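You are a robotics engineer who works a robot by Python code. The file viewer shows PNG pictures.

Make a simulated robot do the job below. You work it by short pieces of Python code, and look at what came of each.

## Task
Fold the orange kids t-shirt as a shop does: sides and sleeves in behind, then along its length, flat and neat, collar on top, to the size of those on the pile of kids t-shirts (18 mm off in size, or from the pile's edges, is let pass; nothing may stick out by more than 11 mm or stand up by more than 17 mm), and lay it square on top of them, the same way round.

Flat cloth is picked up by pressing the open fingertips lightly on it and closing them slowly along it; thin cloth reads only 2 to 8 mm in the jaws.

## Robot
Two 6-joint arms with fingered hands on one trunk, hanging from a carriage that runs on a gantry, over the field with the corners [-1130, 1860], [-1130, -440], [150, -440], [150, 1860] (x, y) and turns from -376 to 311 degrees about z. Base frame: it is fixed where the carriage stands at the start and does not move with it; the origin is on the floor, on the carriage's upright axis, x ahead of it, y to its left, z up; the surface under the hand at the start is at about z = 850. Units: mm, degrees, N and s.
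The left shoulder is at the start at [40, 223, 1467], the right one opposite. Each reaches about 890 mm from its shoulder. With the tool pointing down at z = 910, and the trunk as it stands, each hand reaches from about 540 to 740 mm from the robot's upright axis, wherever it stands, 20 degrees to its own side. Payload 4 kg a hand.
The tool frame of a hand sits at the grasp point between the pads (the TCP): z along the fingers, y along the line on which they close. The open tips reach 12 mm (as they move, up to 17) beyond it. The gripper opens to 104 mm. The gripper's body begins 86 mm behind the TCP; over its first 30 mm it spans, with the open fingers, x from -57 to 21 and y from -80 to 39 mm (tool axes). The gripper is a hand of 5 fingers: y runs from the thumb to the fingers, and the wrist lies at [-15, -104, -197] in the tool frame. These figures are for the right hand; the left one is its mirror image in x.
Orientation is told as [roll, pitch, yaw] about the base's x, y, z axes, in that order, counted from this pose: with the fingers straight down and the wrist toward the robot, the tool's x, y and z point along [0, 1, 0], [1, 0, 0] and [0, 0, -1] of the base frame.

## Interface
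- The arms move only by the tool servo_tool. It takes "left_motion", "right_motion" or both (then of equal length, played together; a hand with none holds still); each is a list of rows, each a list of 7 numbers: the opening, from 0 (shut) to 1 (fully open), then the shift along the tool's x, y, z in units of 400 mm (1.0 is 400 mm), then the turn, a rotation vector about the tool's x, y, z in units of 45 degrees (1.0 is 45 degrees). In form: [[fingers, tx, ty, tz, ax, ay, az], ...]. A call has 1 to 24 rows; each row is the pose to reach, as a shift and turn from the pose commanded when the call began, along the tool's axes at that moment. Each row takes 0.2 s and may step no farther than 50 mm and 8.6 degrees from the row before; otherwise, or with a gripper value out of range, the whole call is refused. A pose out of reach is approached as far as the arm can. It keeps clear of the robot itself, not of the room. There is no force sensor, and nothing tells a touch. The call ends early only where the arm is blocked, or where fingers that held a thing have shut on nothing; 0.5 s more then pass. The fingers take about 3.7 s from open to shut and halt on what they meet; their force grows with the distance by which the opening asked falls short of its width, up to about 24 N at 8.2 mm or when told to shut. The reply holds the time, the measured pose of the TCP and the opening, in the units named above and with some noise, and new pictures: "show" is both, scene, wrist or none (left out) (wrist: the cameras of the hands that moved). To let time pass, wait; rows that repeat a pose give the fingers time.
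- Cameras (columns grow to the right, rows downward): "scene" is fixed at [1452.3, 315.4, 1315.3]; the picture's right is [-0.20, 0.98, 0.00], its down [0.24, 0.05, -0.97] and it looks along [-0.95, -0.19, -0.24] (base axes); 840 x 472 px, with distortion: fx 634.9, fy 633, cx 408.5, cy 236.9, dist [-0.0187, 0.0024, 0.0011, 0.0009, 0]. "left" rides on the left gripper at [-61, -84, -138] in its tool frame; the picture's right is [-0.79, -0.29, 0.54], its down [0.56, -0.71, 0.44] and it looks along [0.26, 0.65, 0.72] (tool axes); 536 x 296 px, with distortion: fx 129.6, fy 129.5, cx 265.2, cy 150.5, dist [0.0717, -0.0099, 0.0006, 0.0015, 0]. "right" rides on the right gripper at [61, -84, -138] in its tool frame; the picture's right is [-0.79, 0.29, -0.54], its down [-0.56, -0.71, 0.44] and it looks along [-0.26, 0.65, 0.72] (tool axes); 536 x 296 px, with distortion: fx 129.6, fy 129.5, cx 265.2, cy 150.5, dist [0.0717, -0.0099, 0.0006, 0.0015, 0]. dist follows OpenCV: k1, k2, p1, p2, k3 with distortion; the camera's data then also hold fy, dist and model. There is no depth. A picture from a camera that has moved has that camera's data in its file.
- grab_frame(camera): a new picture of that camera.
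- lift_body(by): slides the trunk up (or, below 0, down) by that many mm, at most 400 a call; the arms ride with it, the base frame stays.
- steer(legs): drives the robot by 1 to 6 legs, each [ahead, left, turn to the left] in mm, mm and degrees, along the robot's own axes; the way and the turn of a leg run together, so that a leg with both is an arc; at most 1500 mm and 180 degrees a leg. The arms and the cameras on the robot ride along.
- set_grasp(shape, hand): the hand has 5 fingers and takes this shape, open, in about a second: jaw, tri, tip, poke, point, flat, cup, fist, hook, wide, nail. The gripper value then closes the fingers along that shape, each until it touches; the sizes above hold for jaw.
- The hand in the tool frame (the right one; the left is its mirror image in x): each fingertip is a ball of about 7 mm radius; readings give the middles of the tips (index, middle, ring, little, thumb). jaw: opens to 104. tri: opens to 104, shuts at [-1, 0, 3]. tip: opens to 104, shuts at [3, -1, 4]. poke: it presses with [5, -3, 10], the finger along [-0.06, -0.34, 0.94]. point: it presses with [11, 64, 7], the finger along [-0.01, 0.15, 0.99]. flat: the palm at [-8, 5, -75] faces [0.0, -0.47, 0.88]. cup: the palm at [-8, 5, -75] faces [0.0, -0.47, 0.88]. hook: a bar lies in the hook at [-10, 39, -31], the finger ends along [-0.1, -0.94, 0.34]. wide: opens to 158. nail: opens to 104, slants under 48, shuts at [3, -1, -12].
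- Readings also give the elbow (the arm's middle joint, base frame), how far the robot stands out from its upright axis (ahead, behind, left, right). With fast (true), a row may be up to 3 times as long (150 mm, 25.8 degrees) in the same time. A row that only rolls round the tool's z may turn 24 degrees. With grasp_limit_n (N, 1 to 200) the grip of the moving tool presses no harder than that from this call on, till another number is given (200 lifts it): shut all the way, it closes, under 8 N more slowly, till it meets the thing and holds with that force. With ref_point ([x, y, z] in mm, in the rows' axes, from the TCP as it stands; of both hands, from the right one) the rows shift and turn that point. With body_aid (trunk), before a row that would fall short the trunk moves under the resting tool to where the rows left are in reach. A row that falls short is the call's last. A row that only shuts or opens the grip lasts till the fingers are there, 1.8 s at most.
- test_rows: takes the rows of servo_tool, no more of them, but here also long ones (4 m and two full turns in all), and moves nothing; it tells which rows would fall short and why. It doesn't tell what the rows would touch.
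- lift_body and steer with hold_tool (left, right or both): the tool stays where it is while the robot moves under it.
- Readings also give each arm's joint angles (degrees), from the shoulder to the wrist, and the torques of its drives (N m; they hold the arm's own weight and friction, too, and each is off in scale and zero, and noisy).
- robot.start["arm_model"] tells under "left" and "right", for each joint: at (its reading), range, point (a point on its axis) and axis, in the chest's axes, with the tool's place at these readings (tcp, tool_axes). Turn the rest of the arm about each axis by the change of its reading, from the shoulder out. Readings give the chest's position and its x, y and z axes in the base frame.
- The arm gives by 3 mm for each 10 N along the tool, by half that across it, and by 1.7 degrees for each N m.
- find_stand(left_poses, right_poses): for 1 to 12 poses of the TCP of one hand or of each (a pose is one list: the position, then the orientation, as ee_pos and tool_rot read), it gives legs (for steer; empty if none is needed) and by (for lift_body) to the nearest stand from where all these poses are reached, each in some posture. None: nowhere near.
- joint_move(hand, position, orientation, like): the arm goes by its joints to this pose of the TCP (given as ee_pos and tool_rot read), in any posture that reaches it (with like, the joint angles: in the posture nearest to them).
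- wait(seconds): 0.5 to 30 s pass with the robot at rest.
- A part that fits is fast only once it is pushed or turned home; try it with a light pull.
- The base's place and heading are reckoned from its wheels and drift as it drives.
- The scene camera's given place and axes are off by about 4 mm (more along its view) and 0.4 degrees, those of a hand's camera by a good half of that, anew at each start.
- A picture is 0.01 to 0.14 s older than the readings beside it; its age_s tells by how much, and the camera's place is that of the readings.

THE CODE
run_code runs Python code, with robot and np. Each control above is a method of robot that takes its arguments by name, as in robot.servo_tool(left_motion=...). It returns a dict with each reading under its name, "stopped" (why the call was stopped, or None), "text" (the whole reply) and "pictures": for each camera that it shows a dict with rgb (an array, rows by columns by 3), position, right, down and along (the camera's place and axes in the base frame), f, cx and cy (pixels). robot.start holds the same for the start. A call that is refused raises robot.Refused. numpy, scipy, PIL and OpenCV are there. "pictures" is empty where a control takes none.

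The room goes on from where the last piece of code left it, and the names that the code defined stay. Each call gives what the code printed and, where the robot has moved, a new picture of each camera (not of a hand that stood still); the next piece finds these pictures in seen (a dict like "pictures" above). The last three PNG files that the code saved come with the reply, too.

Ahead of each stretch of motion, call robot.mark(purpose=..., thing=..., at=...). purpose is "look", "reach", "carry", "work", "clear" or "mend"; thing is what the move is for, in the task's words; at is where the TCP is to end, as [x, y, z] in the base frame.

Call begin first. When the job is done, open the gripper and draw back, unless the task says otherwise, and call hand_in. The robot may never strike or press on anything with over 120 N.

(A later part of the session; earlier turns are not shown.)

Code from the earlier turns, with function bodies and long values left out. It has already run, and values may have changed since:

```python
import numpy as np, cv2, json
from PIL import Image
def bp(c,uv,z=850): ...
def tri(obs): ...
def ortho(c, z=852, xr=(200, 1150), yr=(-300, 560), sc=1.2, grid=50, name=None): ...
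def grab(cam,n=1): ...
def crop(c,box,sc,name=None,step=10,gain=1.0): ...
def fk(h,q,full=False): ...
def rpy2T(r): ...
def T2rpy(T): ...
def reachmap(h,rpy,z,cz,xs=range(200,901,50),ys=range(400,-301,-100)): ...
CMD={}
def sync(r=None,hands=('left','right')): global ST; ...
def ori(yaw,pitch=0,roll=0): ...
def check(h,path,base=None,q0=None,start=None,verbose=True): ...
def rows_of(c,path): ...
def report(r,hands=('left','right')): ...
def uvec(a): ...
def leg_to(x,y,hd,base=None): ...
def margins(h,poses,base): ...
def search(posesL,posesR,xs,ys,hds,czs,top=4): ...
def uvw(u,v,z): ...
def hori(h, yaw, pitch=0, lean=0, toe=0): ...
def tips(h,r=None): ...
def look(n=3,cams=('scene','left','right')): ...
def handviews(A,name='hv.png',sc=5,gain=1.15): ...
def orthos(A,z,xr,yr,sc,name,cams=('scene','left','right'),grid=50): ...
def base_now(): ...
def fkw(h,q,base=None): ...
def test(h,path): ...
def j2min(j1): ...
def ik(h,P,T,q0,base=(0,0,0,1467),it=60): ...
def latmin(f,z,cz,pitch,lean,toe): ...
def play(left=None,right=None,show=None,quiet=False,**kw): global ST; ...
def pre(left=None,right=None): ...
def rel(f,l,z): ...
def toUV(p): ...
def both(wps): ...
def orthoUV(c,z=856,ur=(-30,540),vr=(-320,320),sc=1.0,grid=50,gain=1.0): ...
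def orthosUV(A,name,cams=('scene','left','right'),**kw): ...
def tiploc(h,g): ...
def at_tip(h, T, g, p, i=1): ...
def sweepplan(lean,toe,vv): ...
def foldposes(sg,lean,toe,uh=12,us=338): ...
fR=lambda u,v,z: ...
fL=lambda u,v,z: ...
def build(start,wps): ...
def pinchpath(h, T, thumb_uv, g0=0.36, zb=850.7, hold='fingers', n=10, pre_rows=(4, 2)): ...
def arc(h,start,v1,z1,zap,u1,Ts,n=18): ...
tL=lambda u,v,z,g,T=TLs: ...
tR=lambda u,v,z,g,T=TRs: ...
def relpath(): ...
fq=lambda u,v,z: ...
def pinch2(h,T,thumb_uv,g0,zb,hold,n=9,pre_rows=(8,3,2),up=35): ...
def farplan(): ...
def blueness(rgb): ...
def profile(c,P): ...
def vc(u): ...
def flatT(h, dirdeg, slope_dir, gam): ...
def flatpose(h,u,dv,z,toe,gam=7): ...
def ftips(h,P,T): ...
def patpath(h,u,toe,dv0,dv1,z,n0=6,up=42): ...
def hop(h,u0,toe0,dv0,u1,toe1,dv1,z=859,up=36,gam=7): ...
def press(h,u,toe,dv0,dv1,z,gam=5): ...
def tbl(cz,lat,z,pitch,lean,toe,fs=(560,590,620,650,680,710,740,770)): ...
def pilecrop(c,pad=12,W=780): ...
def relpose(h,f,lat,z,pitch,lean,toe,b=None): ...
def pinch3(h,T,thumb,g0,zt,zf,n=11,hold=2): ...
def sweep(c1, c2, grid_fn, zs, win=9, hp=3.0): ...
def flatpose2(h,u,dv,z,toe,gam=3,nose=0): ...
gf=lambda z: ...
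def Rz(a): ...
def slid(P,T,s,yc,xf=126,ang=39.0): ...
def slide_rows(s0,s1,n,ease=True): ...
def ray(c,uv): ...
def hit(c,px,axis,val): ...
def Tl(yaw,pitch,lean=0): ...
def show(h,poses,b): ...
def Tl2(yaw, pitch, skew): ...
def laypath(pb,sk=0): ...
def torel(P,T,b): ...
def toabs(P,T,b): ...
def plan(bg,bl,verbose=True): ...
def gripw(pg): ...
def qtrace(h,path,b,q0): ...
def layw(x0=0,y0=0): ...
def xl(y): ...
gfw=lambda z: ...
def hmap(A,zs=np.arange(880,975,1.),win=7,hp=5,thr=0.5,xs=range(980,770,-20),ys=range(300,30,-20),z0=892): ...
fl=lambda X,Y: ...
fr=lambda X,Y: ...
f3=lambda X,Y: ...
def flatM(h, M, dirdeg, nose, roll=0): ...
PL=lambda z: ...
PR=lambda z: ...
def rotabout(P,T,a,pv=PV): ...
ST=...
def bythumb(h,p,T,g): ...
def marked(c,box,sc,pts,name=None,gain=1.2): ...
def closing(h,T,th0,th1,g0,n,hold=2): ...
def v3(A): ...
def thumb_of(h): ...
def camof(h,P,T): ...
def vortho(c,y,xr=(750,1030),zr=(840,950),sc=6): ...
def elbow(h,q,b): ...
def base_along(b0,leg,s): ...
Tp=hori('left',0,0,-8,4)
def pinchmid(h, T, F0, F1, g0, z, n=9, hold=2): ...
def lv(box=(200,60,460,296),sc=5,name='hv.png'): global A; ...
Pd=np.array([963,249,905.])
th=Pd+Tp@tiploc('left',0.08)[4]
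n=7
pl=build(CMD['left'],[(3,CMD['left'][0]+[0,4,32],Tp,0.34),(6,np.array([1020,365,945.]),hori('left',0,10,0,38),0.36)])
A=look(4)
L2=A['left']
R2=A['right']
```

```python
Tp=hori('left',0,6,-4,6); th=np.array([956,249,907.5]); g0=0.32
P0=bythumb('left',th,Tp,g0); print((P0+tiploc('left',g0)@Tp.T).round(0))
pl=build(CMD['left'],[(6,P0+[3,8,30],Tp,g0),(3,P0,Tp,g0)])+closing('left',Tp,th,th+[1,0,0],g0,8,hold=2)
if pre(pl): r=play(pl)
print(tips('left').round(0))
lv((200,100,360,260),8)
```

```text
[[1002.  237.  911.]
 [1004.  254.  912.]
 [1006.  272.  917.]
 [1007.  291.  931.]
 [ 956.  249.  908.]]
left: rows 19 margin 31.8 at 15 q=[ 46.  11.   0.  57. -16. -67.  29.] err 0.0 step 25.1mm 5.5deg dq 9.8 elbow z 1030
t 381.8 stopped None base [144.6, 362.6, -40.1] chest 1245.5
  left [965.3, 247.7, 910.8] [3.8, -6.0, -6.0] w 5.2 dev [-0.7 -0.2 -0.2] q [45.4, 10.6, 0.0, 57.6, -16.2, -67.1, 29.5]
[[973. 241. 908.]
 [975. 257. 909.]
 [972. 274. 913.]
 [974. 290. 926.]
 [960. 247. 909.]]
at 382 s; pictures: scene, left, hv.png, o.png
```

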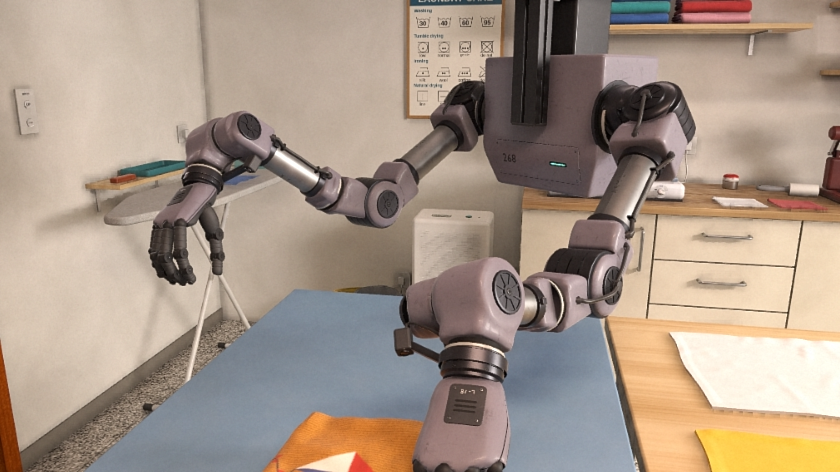

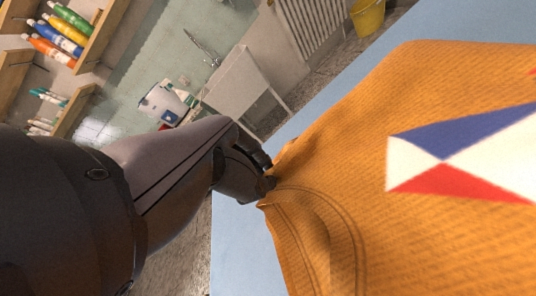

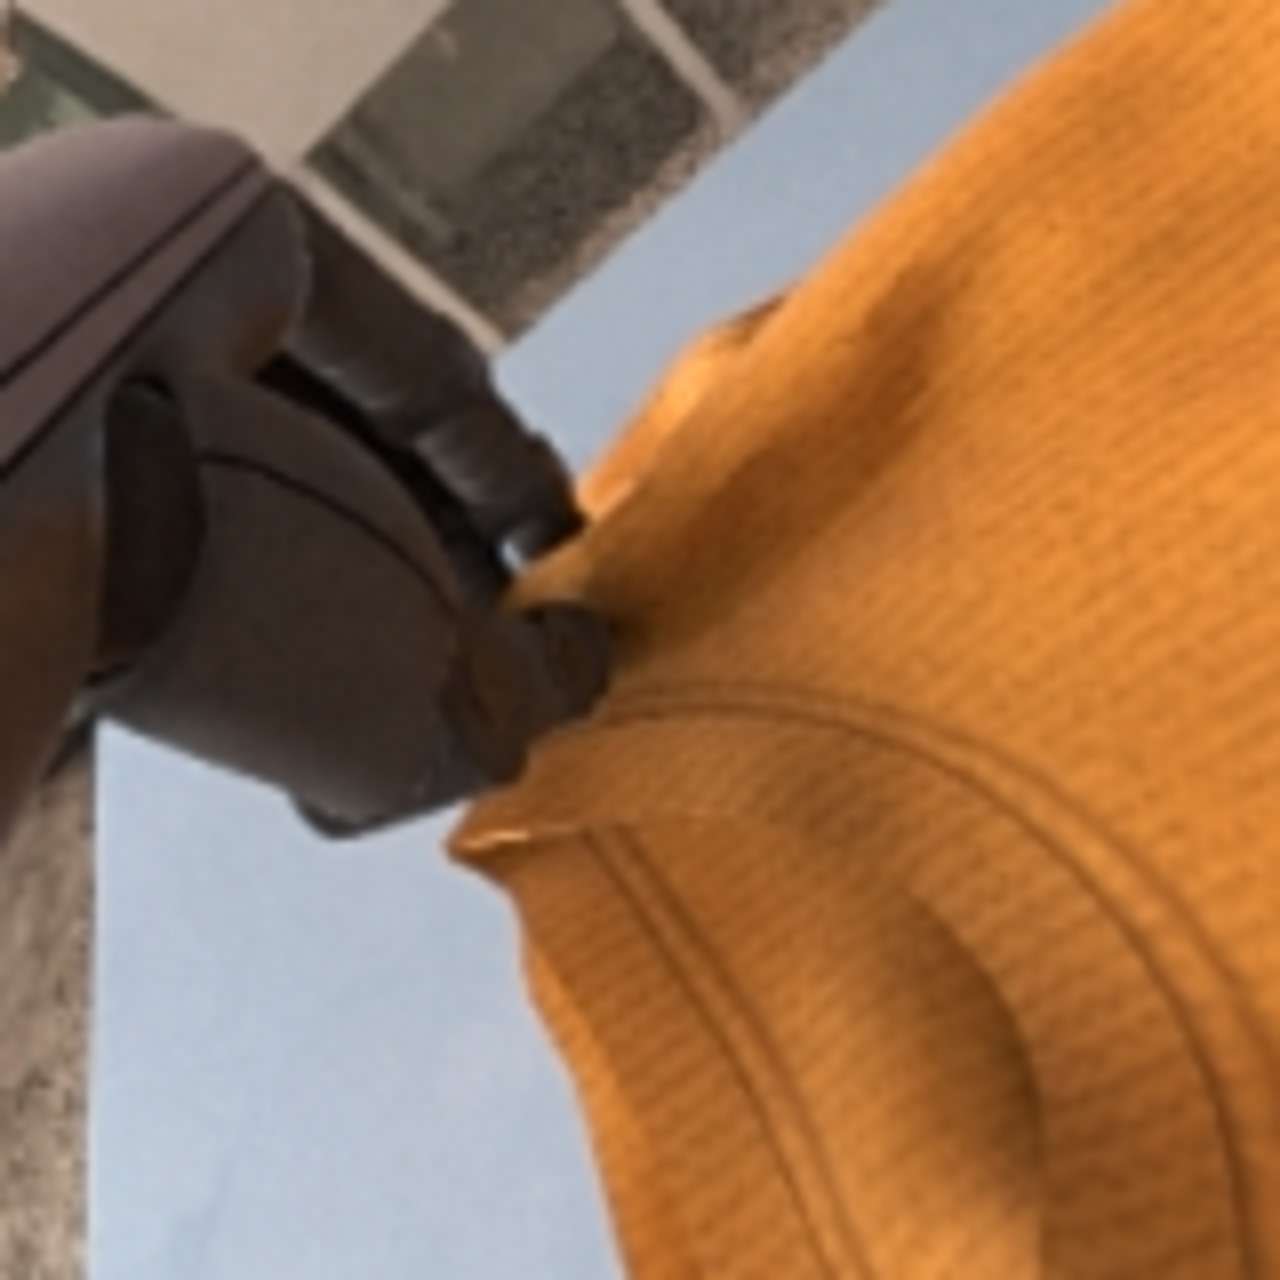

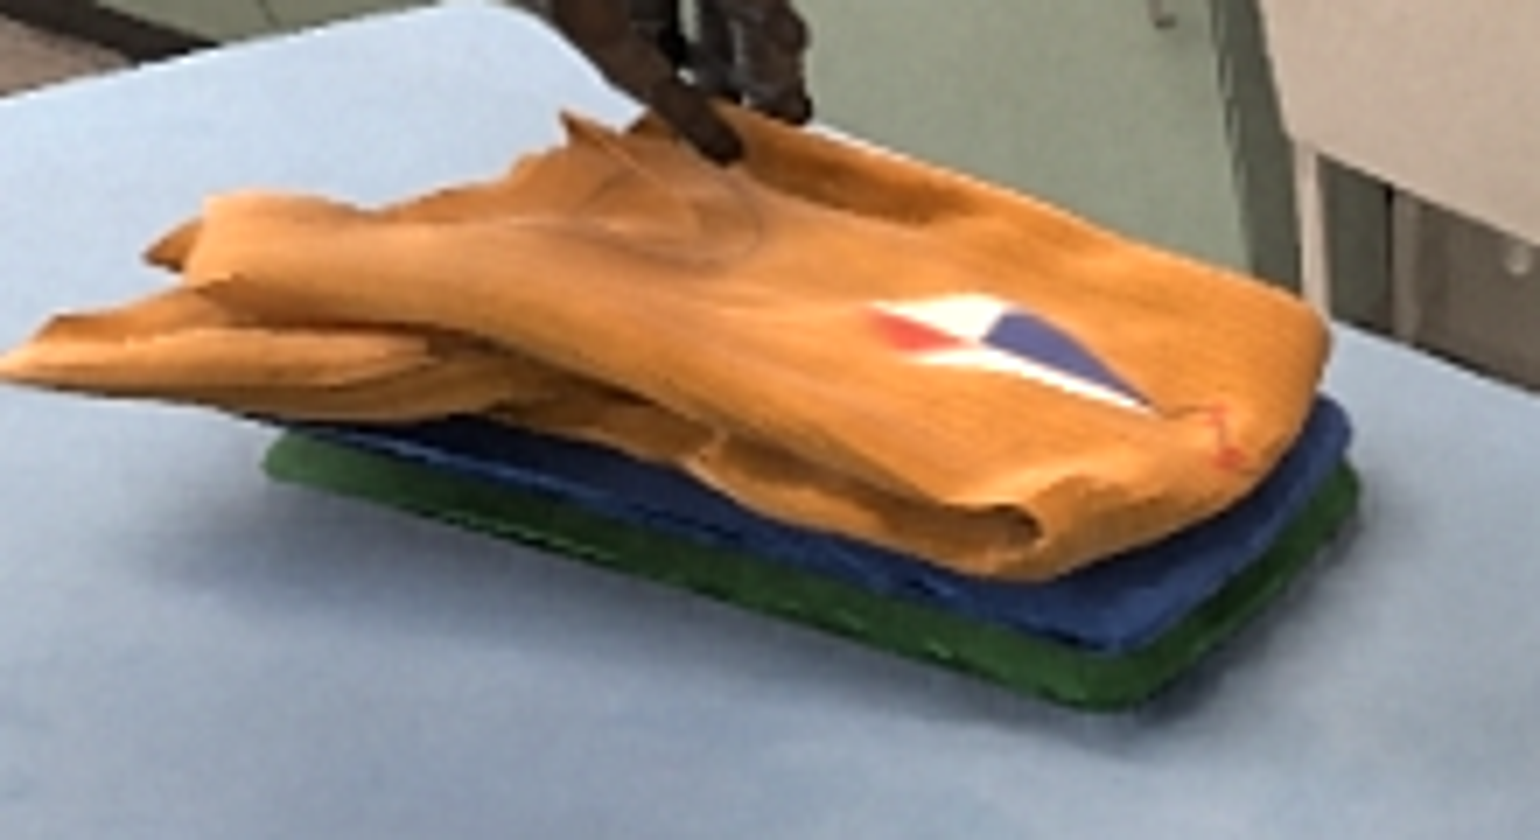

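```python
pl=build(CMD['left'],[(4,np.array([953,236,955.]),Tp,0),(4,np.array([912,196,988.]),hori('left',0,14,-4,12),0)])
if pre(pl): r=play(pl)
A=look(3); crop(A['scene'],(330,370,520,472),8,'s.png',step=0,gain=1.2); crop(A['right'],(0,0,200,130),7,'o.png',step=0,gain=1.15); crop(A['left'],(200,80,460,296),5,'hv.png',step=0,gain=1.1)
```

```text
left: rows 8 margin 22.8 at 7 q=[ 41.   3.   0.  78. -23. -74.  24.] err 0.0 step 20.0mm 2.5deg dq 4.1 elbow z 1008
t 383.9 stopped None base [144.6, 362.5, -40.1] chest 1245.5
  left [911.4, 196.0, 987.8] [4.3, -13.8, -11.8] w 3.3 dev [-0.6  0.  -0.2] q [41.6, 2.9, 0.0, 77.4, -22.9, -74.4, 23.6]
at 384 s; pictures: scene, left, s.png, o.png, hv.png
```

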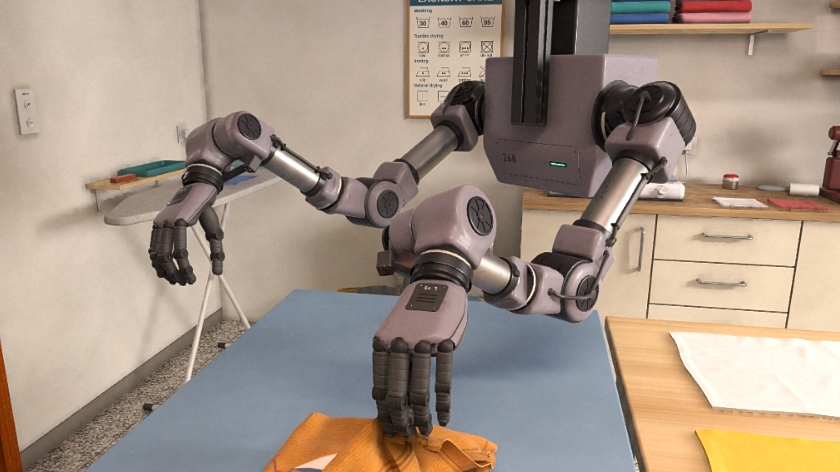

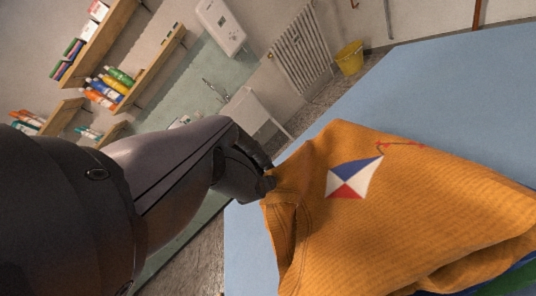

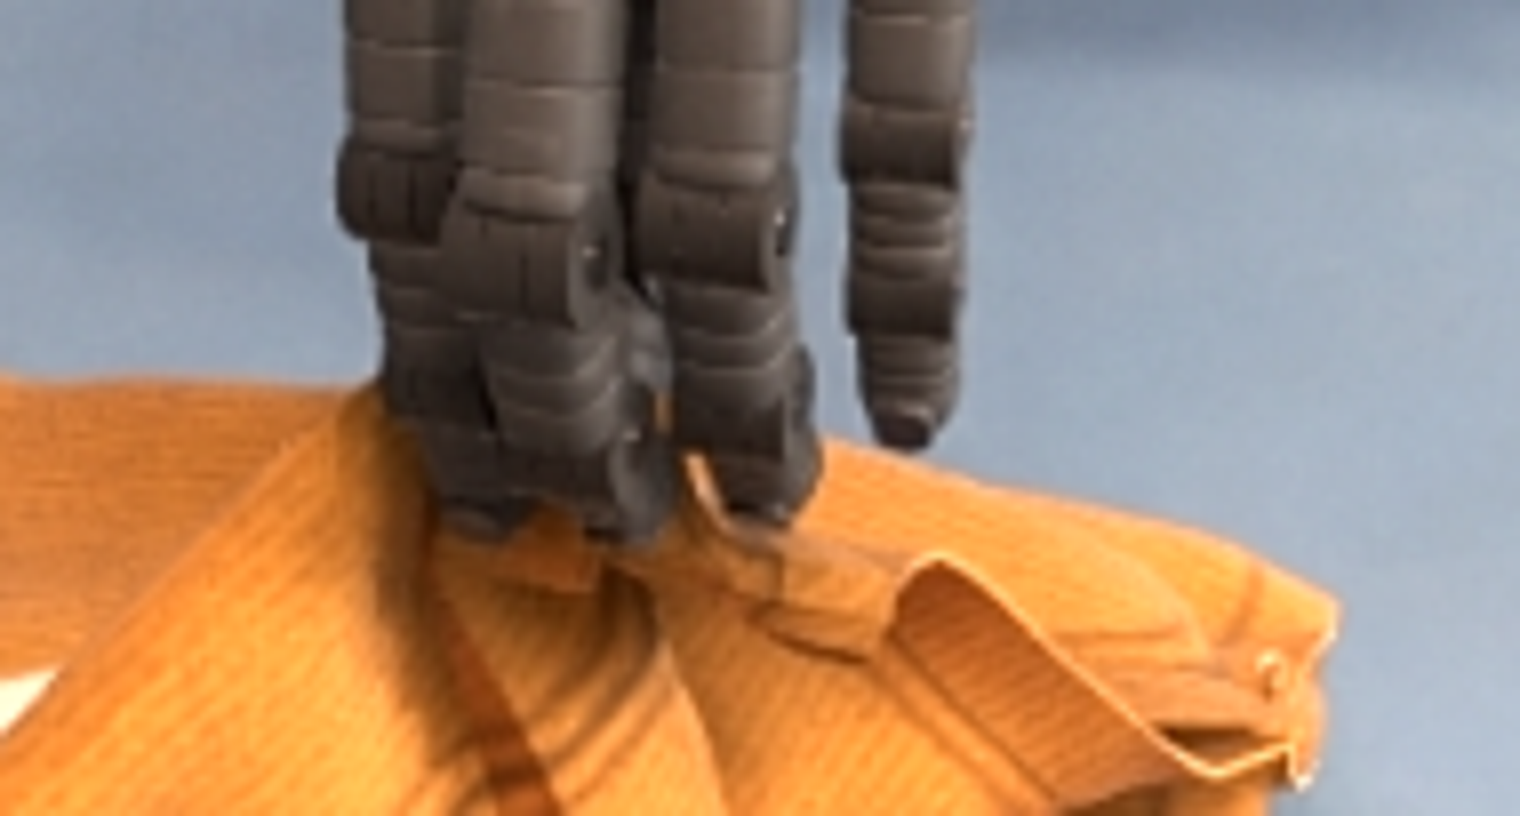

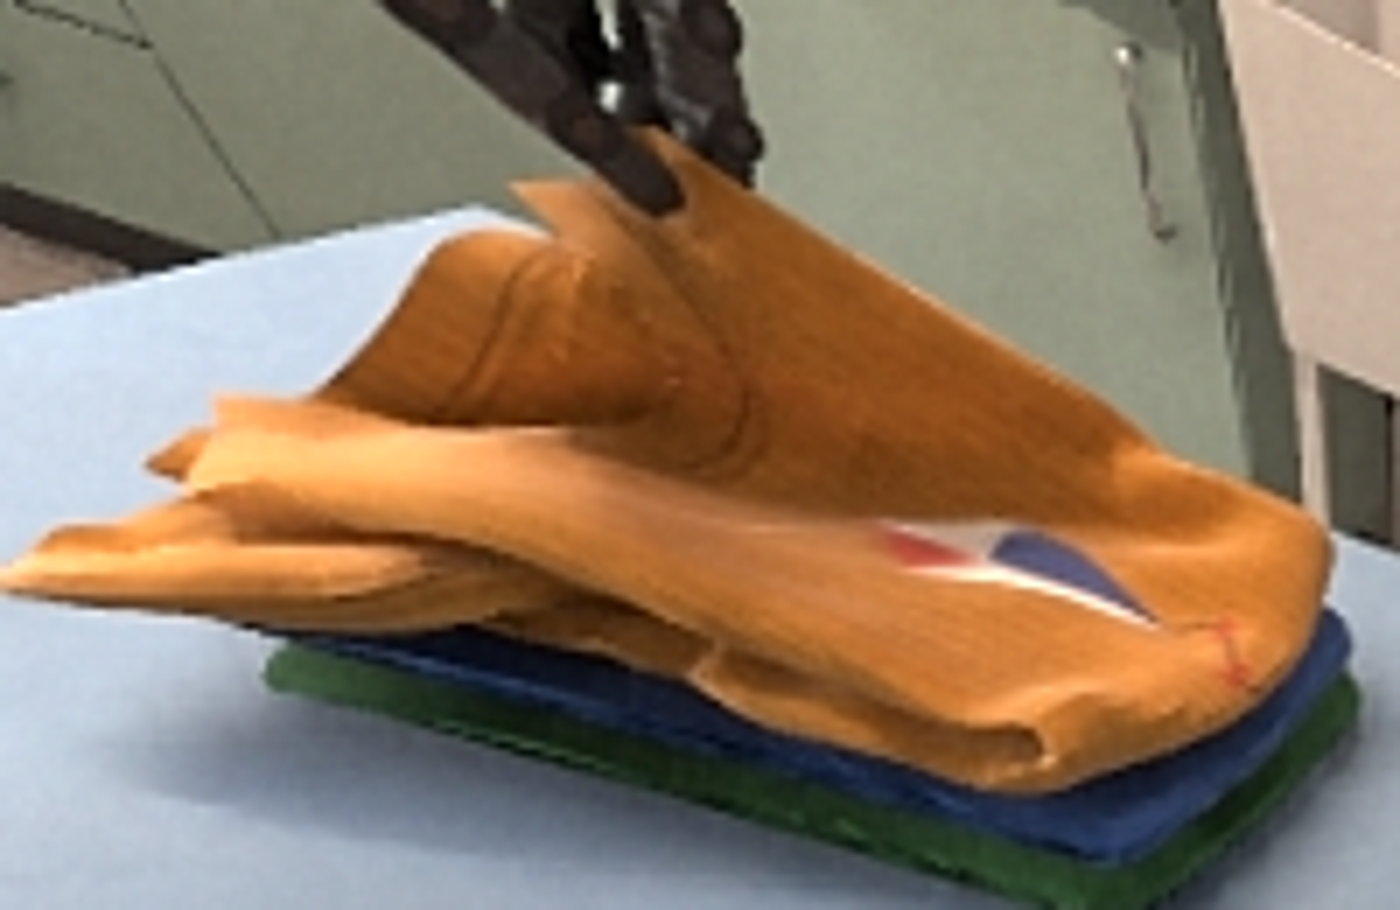

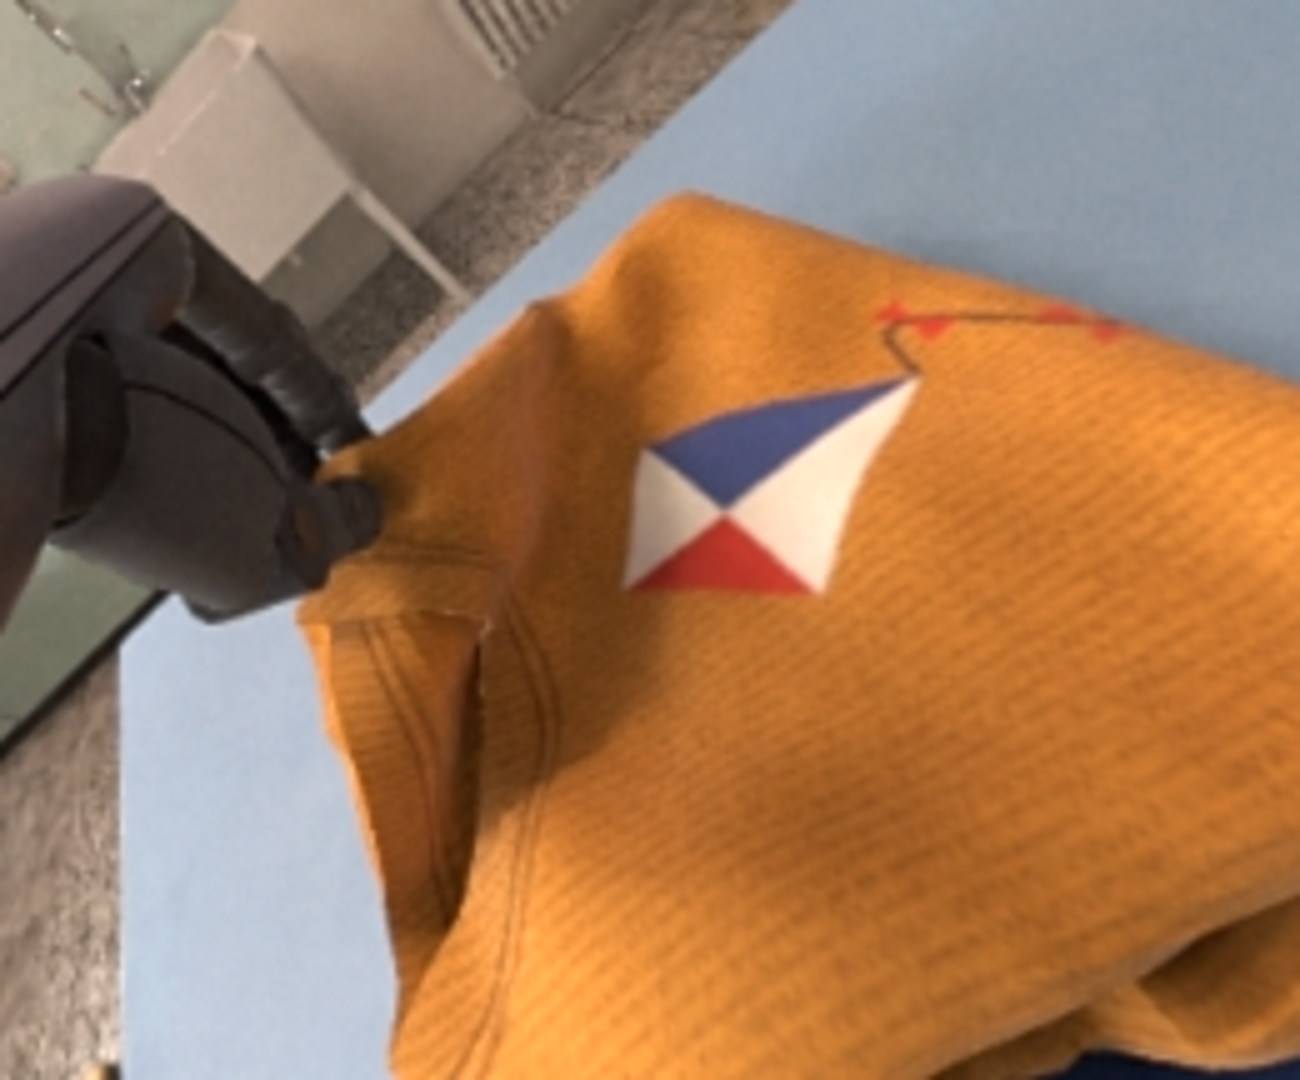

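```python
Te=hori('left',0,25,-4,18); Pe=np.array([852,136,940.])
pl=build(CMD['left'],[(3,np.array([873,158,975.]),hori('left',0,20,-4,15),0),(4,Pe,Te,0)])
F=Pe+Te@tiploc('left',0.06)[1]; zt=(Pe+Te@tiploc('left',0.06)[4])[2]
for k in range(1,9):
    g=0.08+0.26*min(1,k/7); ga=max(0.06,g-0.04); W=tiploc('left',ga)@Te.T; P=F-W[1]; P[2]=max(P[2],zt-W[4,2]); pl.append((P,Te,g))
pl+=build(pl[-1],[(4,pl[-1][0]+[-6,2,45],Te,0.34)])
if pre(pl): r=play(pl)
A=look(3); crop(A['scene'],(260,370,520,472),6,'s.png',step=0,gain=1.1); crop(A['right'],(0,10,200,130),7,'o.png',step=0,gain=1.15); crop(A['left'],(200,80,460,296),5,'hv.png',step=0,gain=1.1)
```

```text
left: rows 19 margin 6.0 at 18 q=[ 31. -10.   0.  90. -36. -64.  20.] err 0.0 step 21.8mm 2.2deg dq 3.2 elbow z 959
t 388.9 stopped None base [144.6, 362.5, -40.1] chest 1245.5
  left [834.7, 141.1, 991.0] [4.1, -24.9, -17.8] w 33.7 dev [-0.7 -0.2  0.1] q [30.6, -10.3, 0.0, 90.4, -35.9, -64.1, 20.6]
at 389 s; pictures: scene, left, s.png, o.png, hv.png
```

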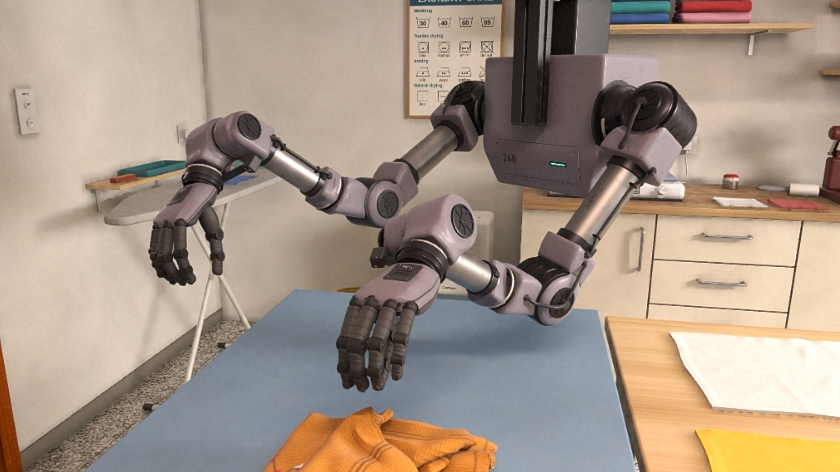

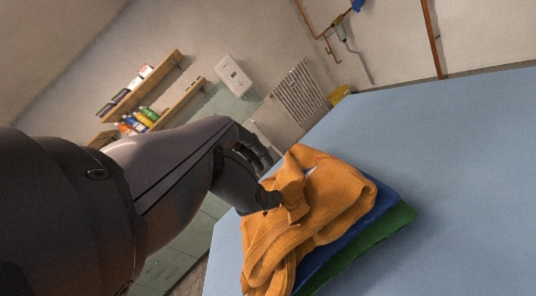

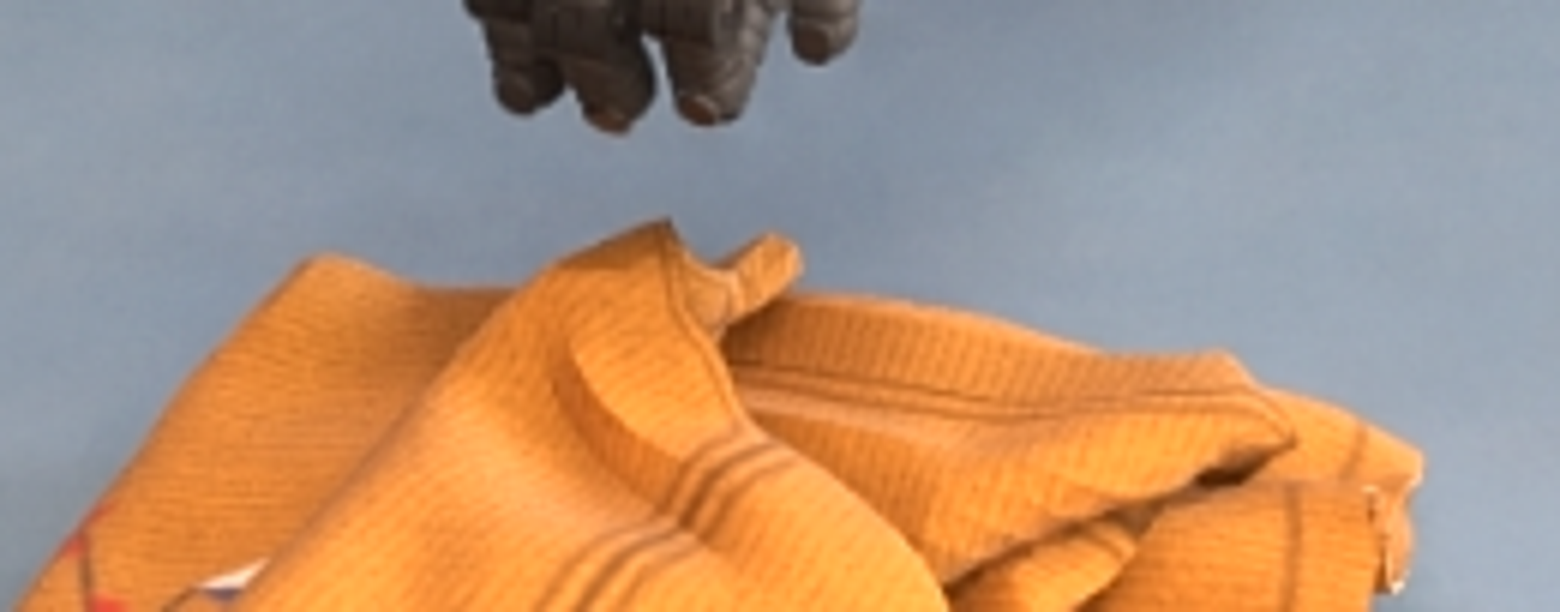

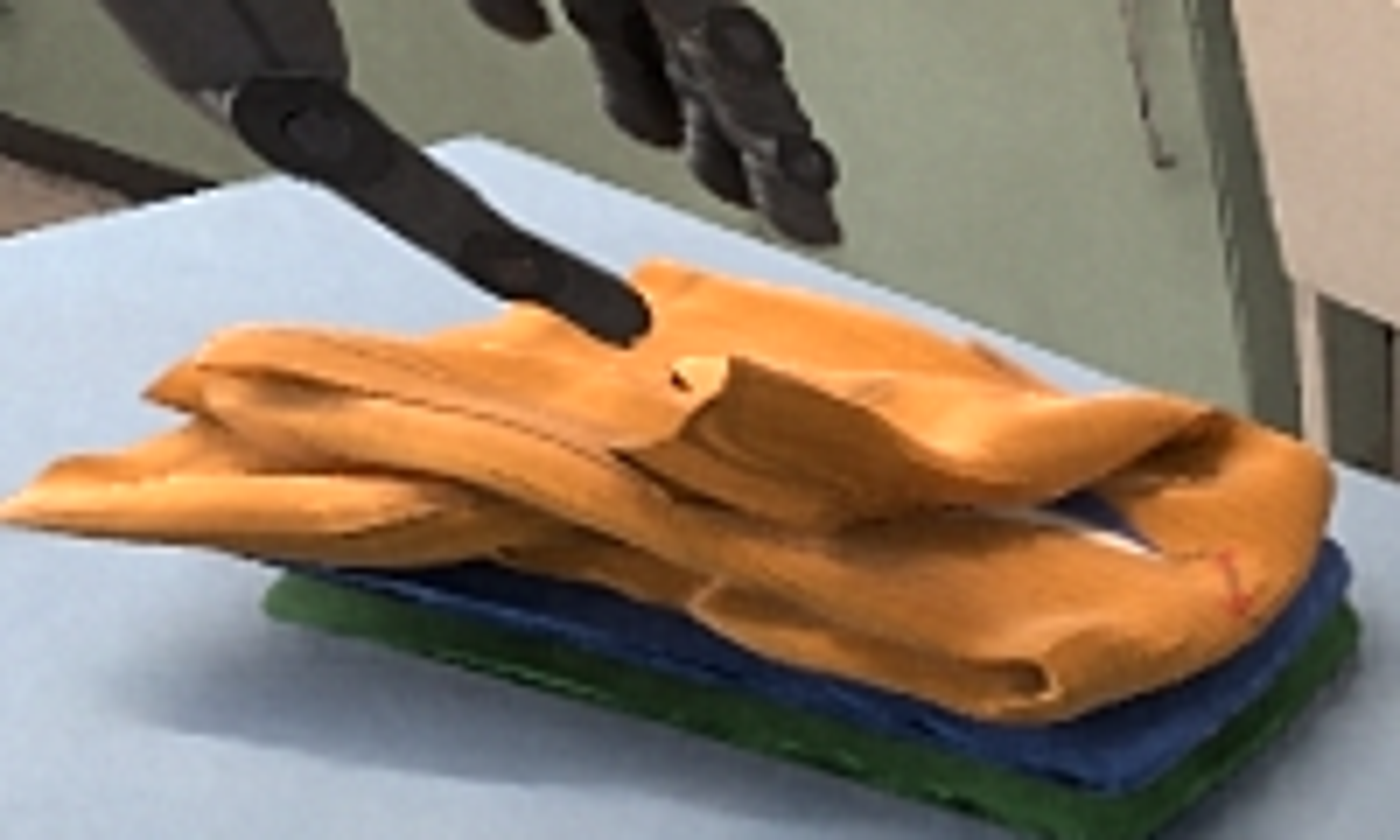

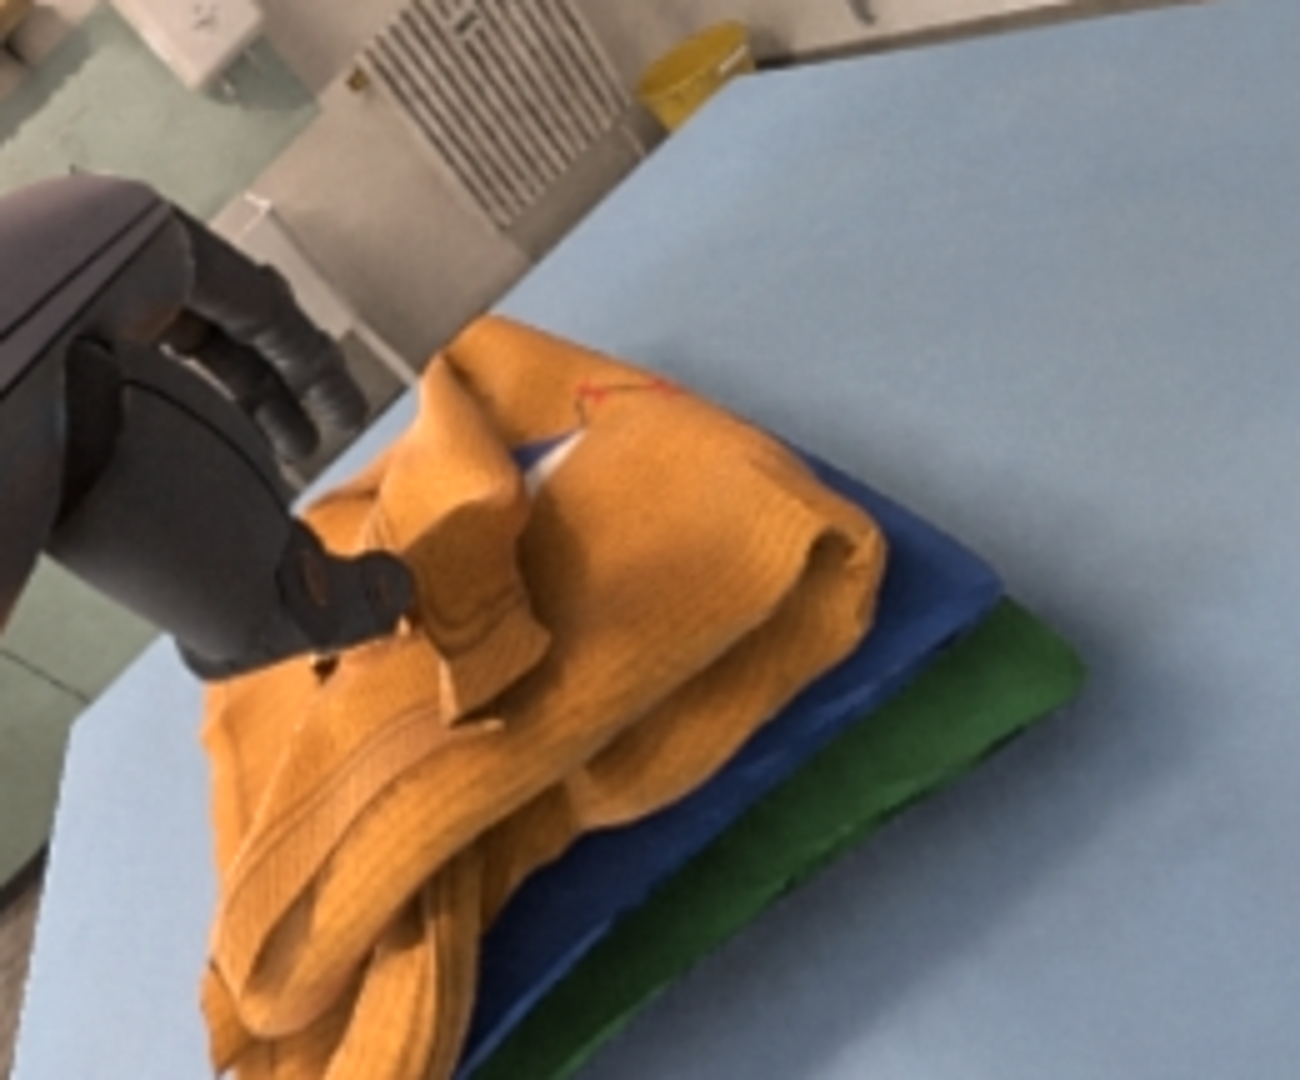

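```python
robot.mark(purpose='mend',thing='far hem corner of the orange t-shirt',at=[1005,285,870])
C0=A
pl=build(CMD['left'],[(7,np.array([945,320,995.]),hori('left',0,8,0,22),0.36)])
if pre(pl): r=play(pl)
C1=look(3)
pl=build(CMD['left'],[(4,np.array([1030,335,945.]),hori('left',0,5,0,22),0.36)])
if pre(pl): r=play(pl)
C2=look(3)
I=[ortho(c['left'],z=897,xr=(750,1050),yr=(40,320),sc=3,grid=20) for c in (C1,C2)]
o=Image.new('RGB',(I[0].width*2,I[0].height)); o.paste(I[0],(0,0)); o.paste(I[1],(I[0].width,0)); o.save('o.png')
marked(C1['left'],(270,60,500,296),5,[],'hv.png',gain=1.05); marked(C2['left'],(290,60,500,260),6,[],'s.png',gain=1.05)
```

```text
left: rows 7 margin 10.4 at 0 q=[ 31.  -6.   0.  92. -29. -68.  19.] err 0.0 step 37.3mm 2.6deg dq 8.4 elbow z 969
t 391.5 stopped None base [144.6, 362.5, -40.1] chest 1245.5
  left [945.0, 319.3, 993.7] [-0.2, -8.0, -21.9] w 35.9 dev [ 0.  -0.7 -1.3] q [36.3, 27.0, 0.0, 86.9, 14.2, -79.9, 14.2]
left: rows 4 margin 38.0 at 0 q=[ 39.  27.   0.  81.  15. -77.  12.] err 0.0 step 30.2mm 0.8deg dq 11.0 elbow z 1025
t 392.8 stopped None base [144.6, 362.6, -40.1] chest 1245.5
  left [1029.3, 334.1, 944.4] [0.0, -4.8, -22.2] w 35.9 dev [-0.7 -0.9 -0.6] q [51.8, 26.1, 0.0, 51.0, 15.4, -63.3, 1.5]
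at 393 s; pictures: scene, left, o.png, hv.png, s.png
```

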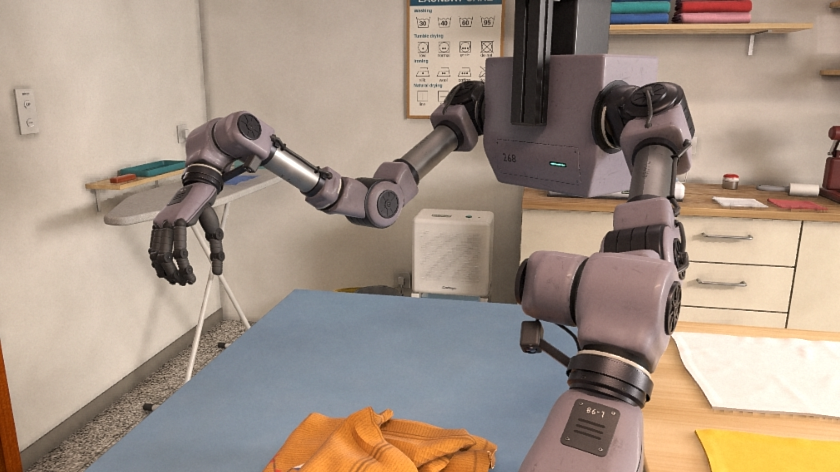

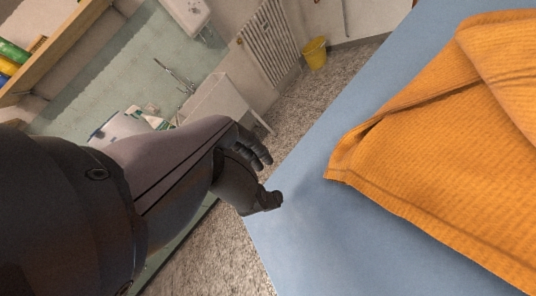

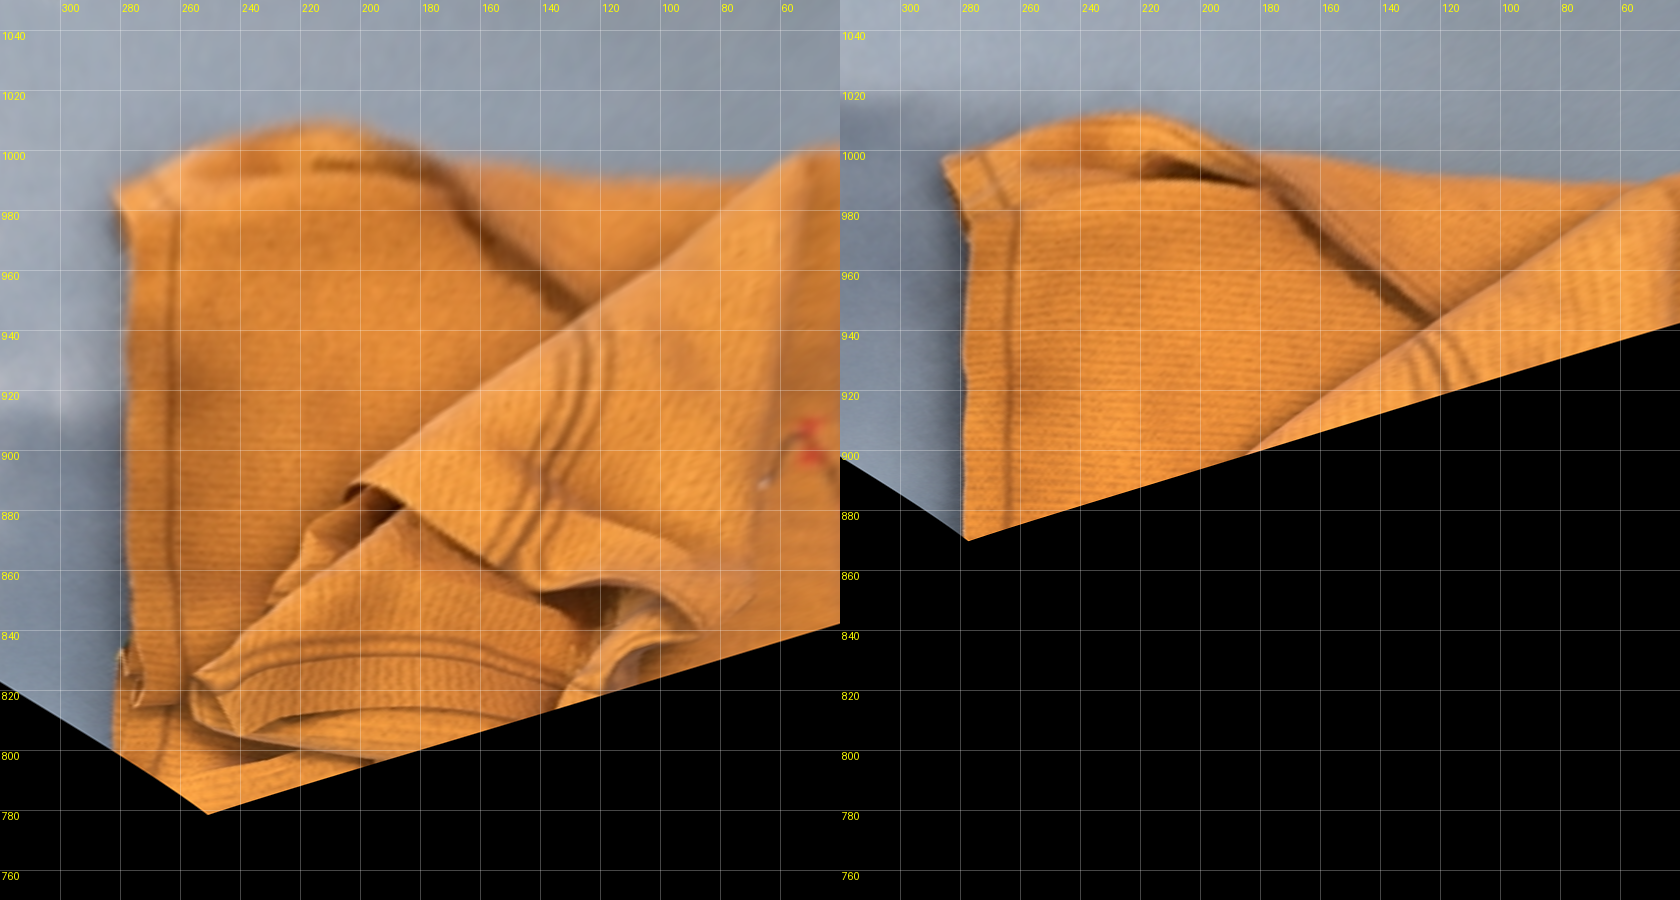

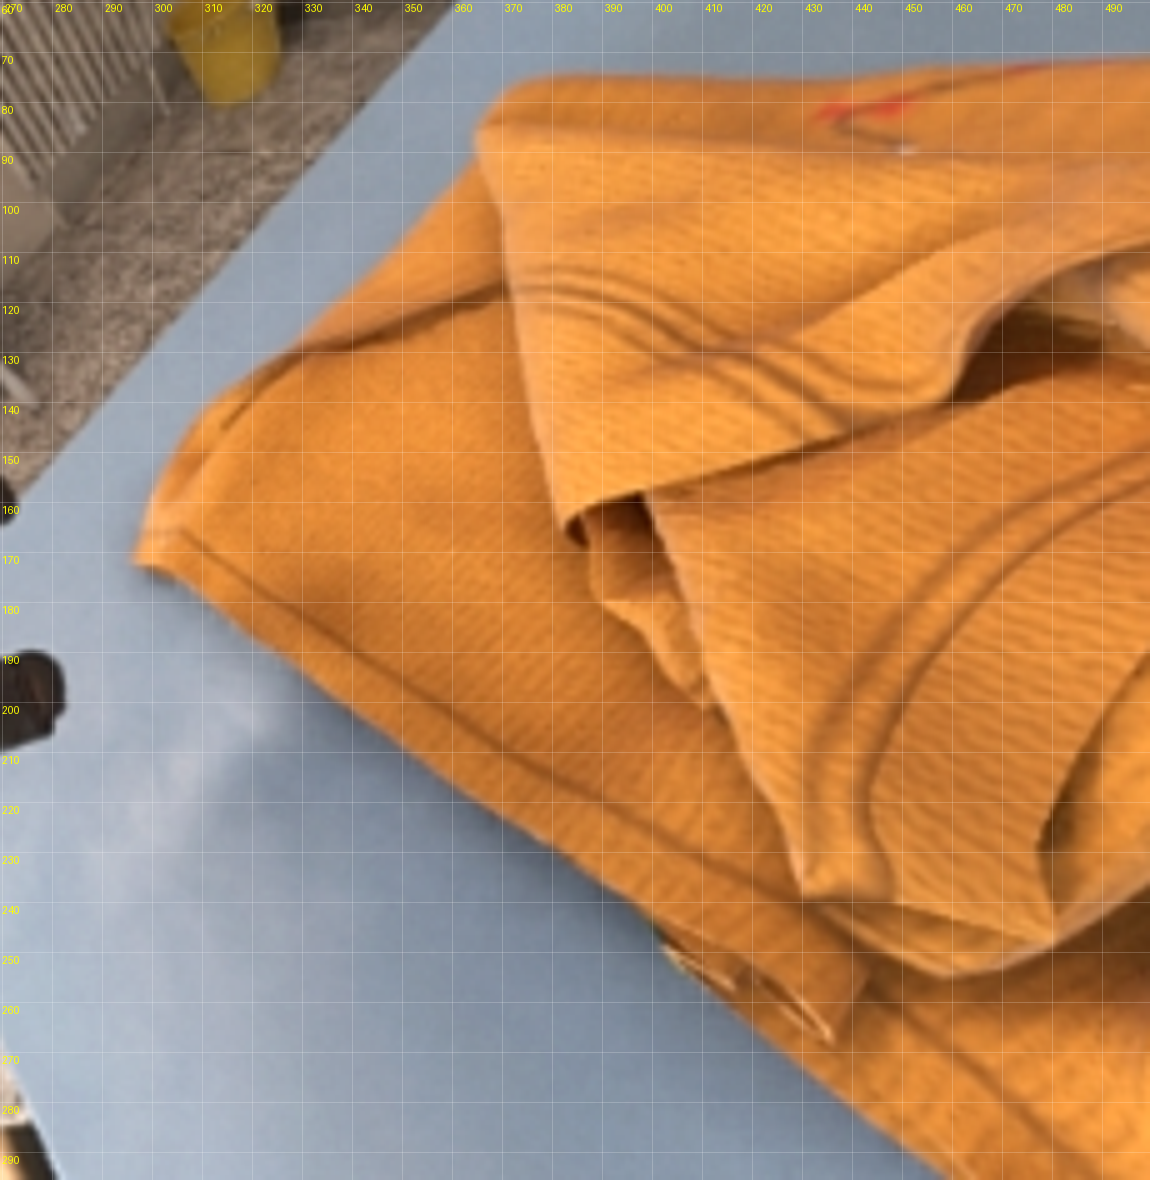

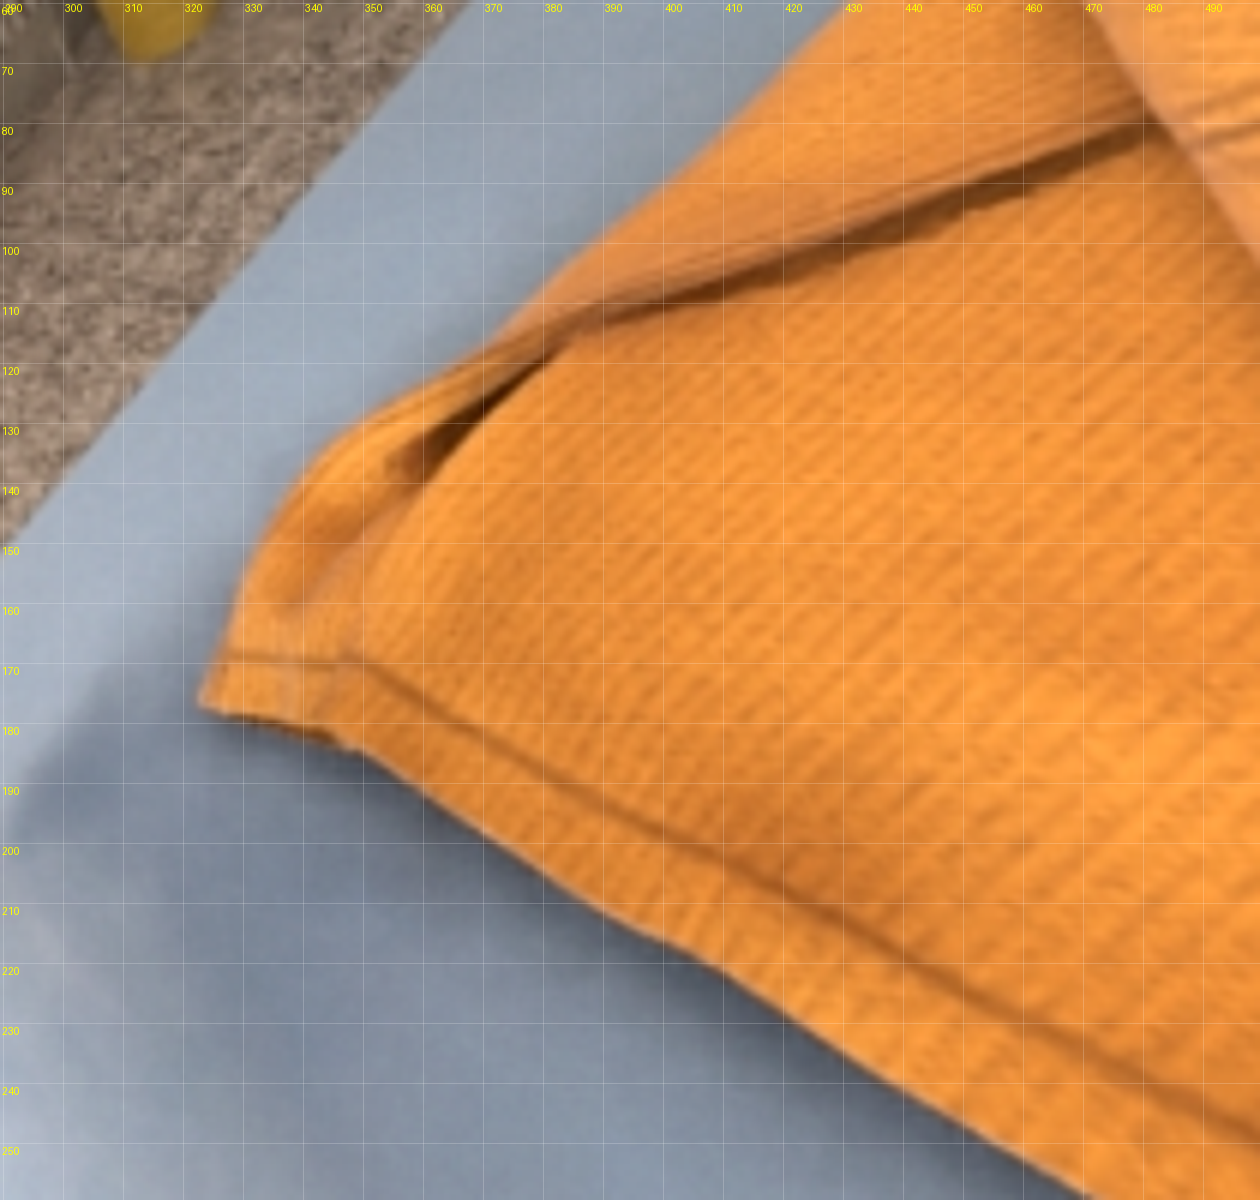

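```python
c1,c2=C1['left'],C2['left']
for nm,obs in [('corner',[(c1,(296.5,172)),(c2,(322.5,177)),(L2,(321.5,158))]),('stitch seam',[(c2,(326,168.5)),(L2,(322.5,149))]),('stitch bend',[(c1,(306,166)),(c2,(348,169)),(L2,(341,137))]),('trough end',[(c2,(354,137)),(L2,(337,117))]),('near pleat',[(c1,(436,268)),(C1['scene'],(488,451.5))]),('low layer',[(c2,(345,184)),(L2,(344,156))])]:
    p,e=tri(obs); print(nm,p.round(0),np.round(e,1))
q0=np.array(ST['left_joint angles'])
for zc in (1245.5,1180):
  b=list(base_now()); b[3]=zc
  for pit in (5,0,-5,-10,-15):
    out=[]
    for toe in (5,15,25):
        q,e,mg=ik('left',np.array([1016,268,862.]),hori('left',0,pit,0,toe),q0,b); out.append(f'toe{toe}: {mg:.0f}/{e:.0f} q4={q[3]:.0f}')
    print(zc,pit,*out)
```

```text
corner [1013.  279.  857.] [0.8 1.4 1. ]
stitch seam [1012.  268.  870.] [1. 1.]
stitch bend [978. 261. 898.] [0.9 1.3 0.8]
trough end [1001.  215.  892.] [0.4 0.4]
near pleat [815. 277. 907.] [0.9 0.9]
low layer [980. 272. 865.] [2.3 2.3]
1245.5 5 toe5: 27/0 q4=29 toe15: 31/0 q4=33 toe25: 31/0 q4=33
1245.5 0 toe5: 7/2 q4=9 toe15: 9/1 q4=11 toe25: 9/3 q4=11
1245.5 -5 toe5: 20/18 q4=22 toe15: 20/18 q4=22 toe25: 7/23 q4=9
1245.5 -10 toe5: 20/34 q4=22 toe15: 0/34 q4=2 toe25: 9/37 q4=11
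1245.5 -15 toe5: 20/50 q4=22 toe15: 6/52 q4=8 toe25: 9/52 q4=11
1180 5 toe5: 38/0 q4=42 toe15: 40/0 q4=45 toe25: 42/0 q4=46
1180 0 toe5: 31/0 q4=33 toe15: 34/0 q4=36 toe25: 33/0 q4=35
1180 -5 toe5: 7/1 q4=9 toe15: 9/1 q4=11 toe25: 13/3 q4=15
1180 -10 toe5: 20/20 q4=22 toe15: 21/20 q4=23 toe25: 4/25 q4=6
1180 -15 toe5: 20/37 q4=22 toe15: 0/39 q4=2 toe25: 9/39 q4=11
at 393 s; pictures: none, as the robot has not moved
```

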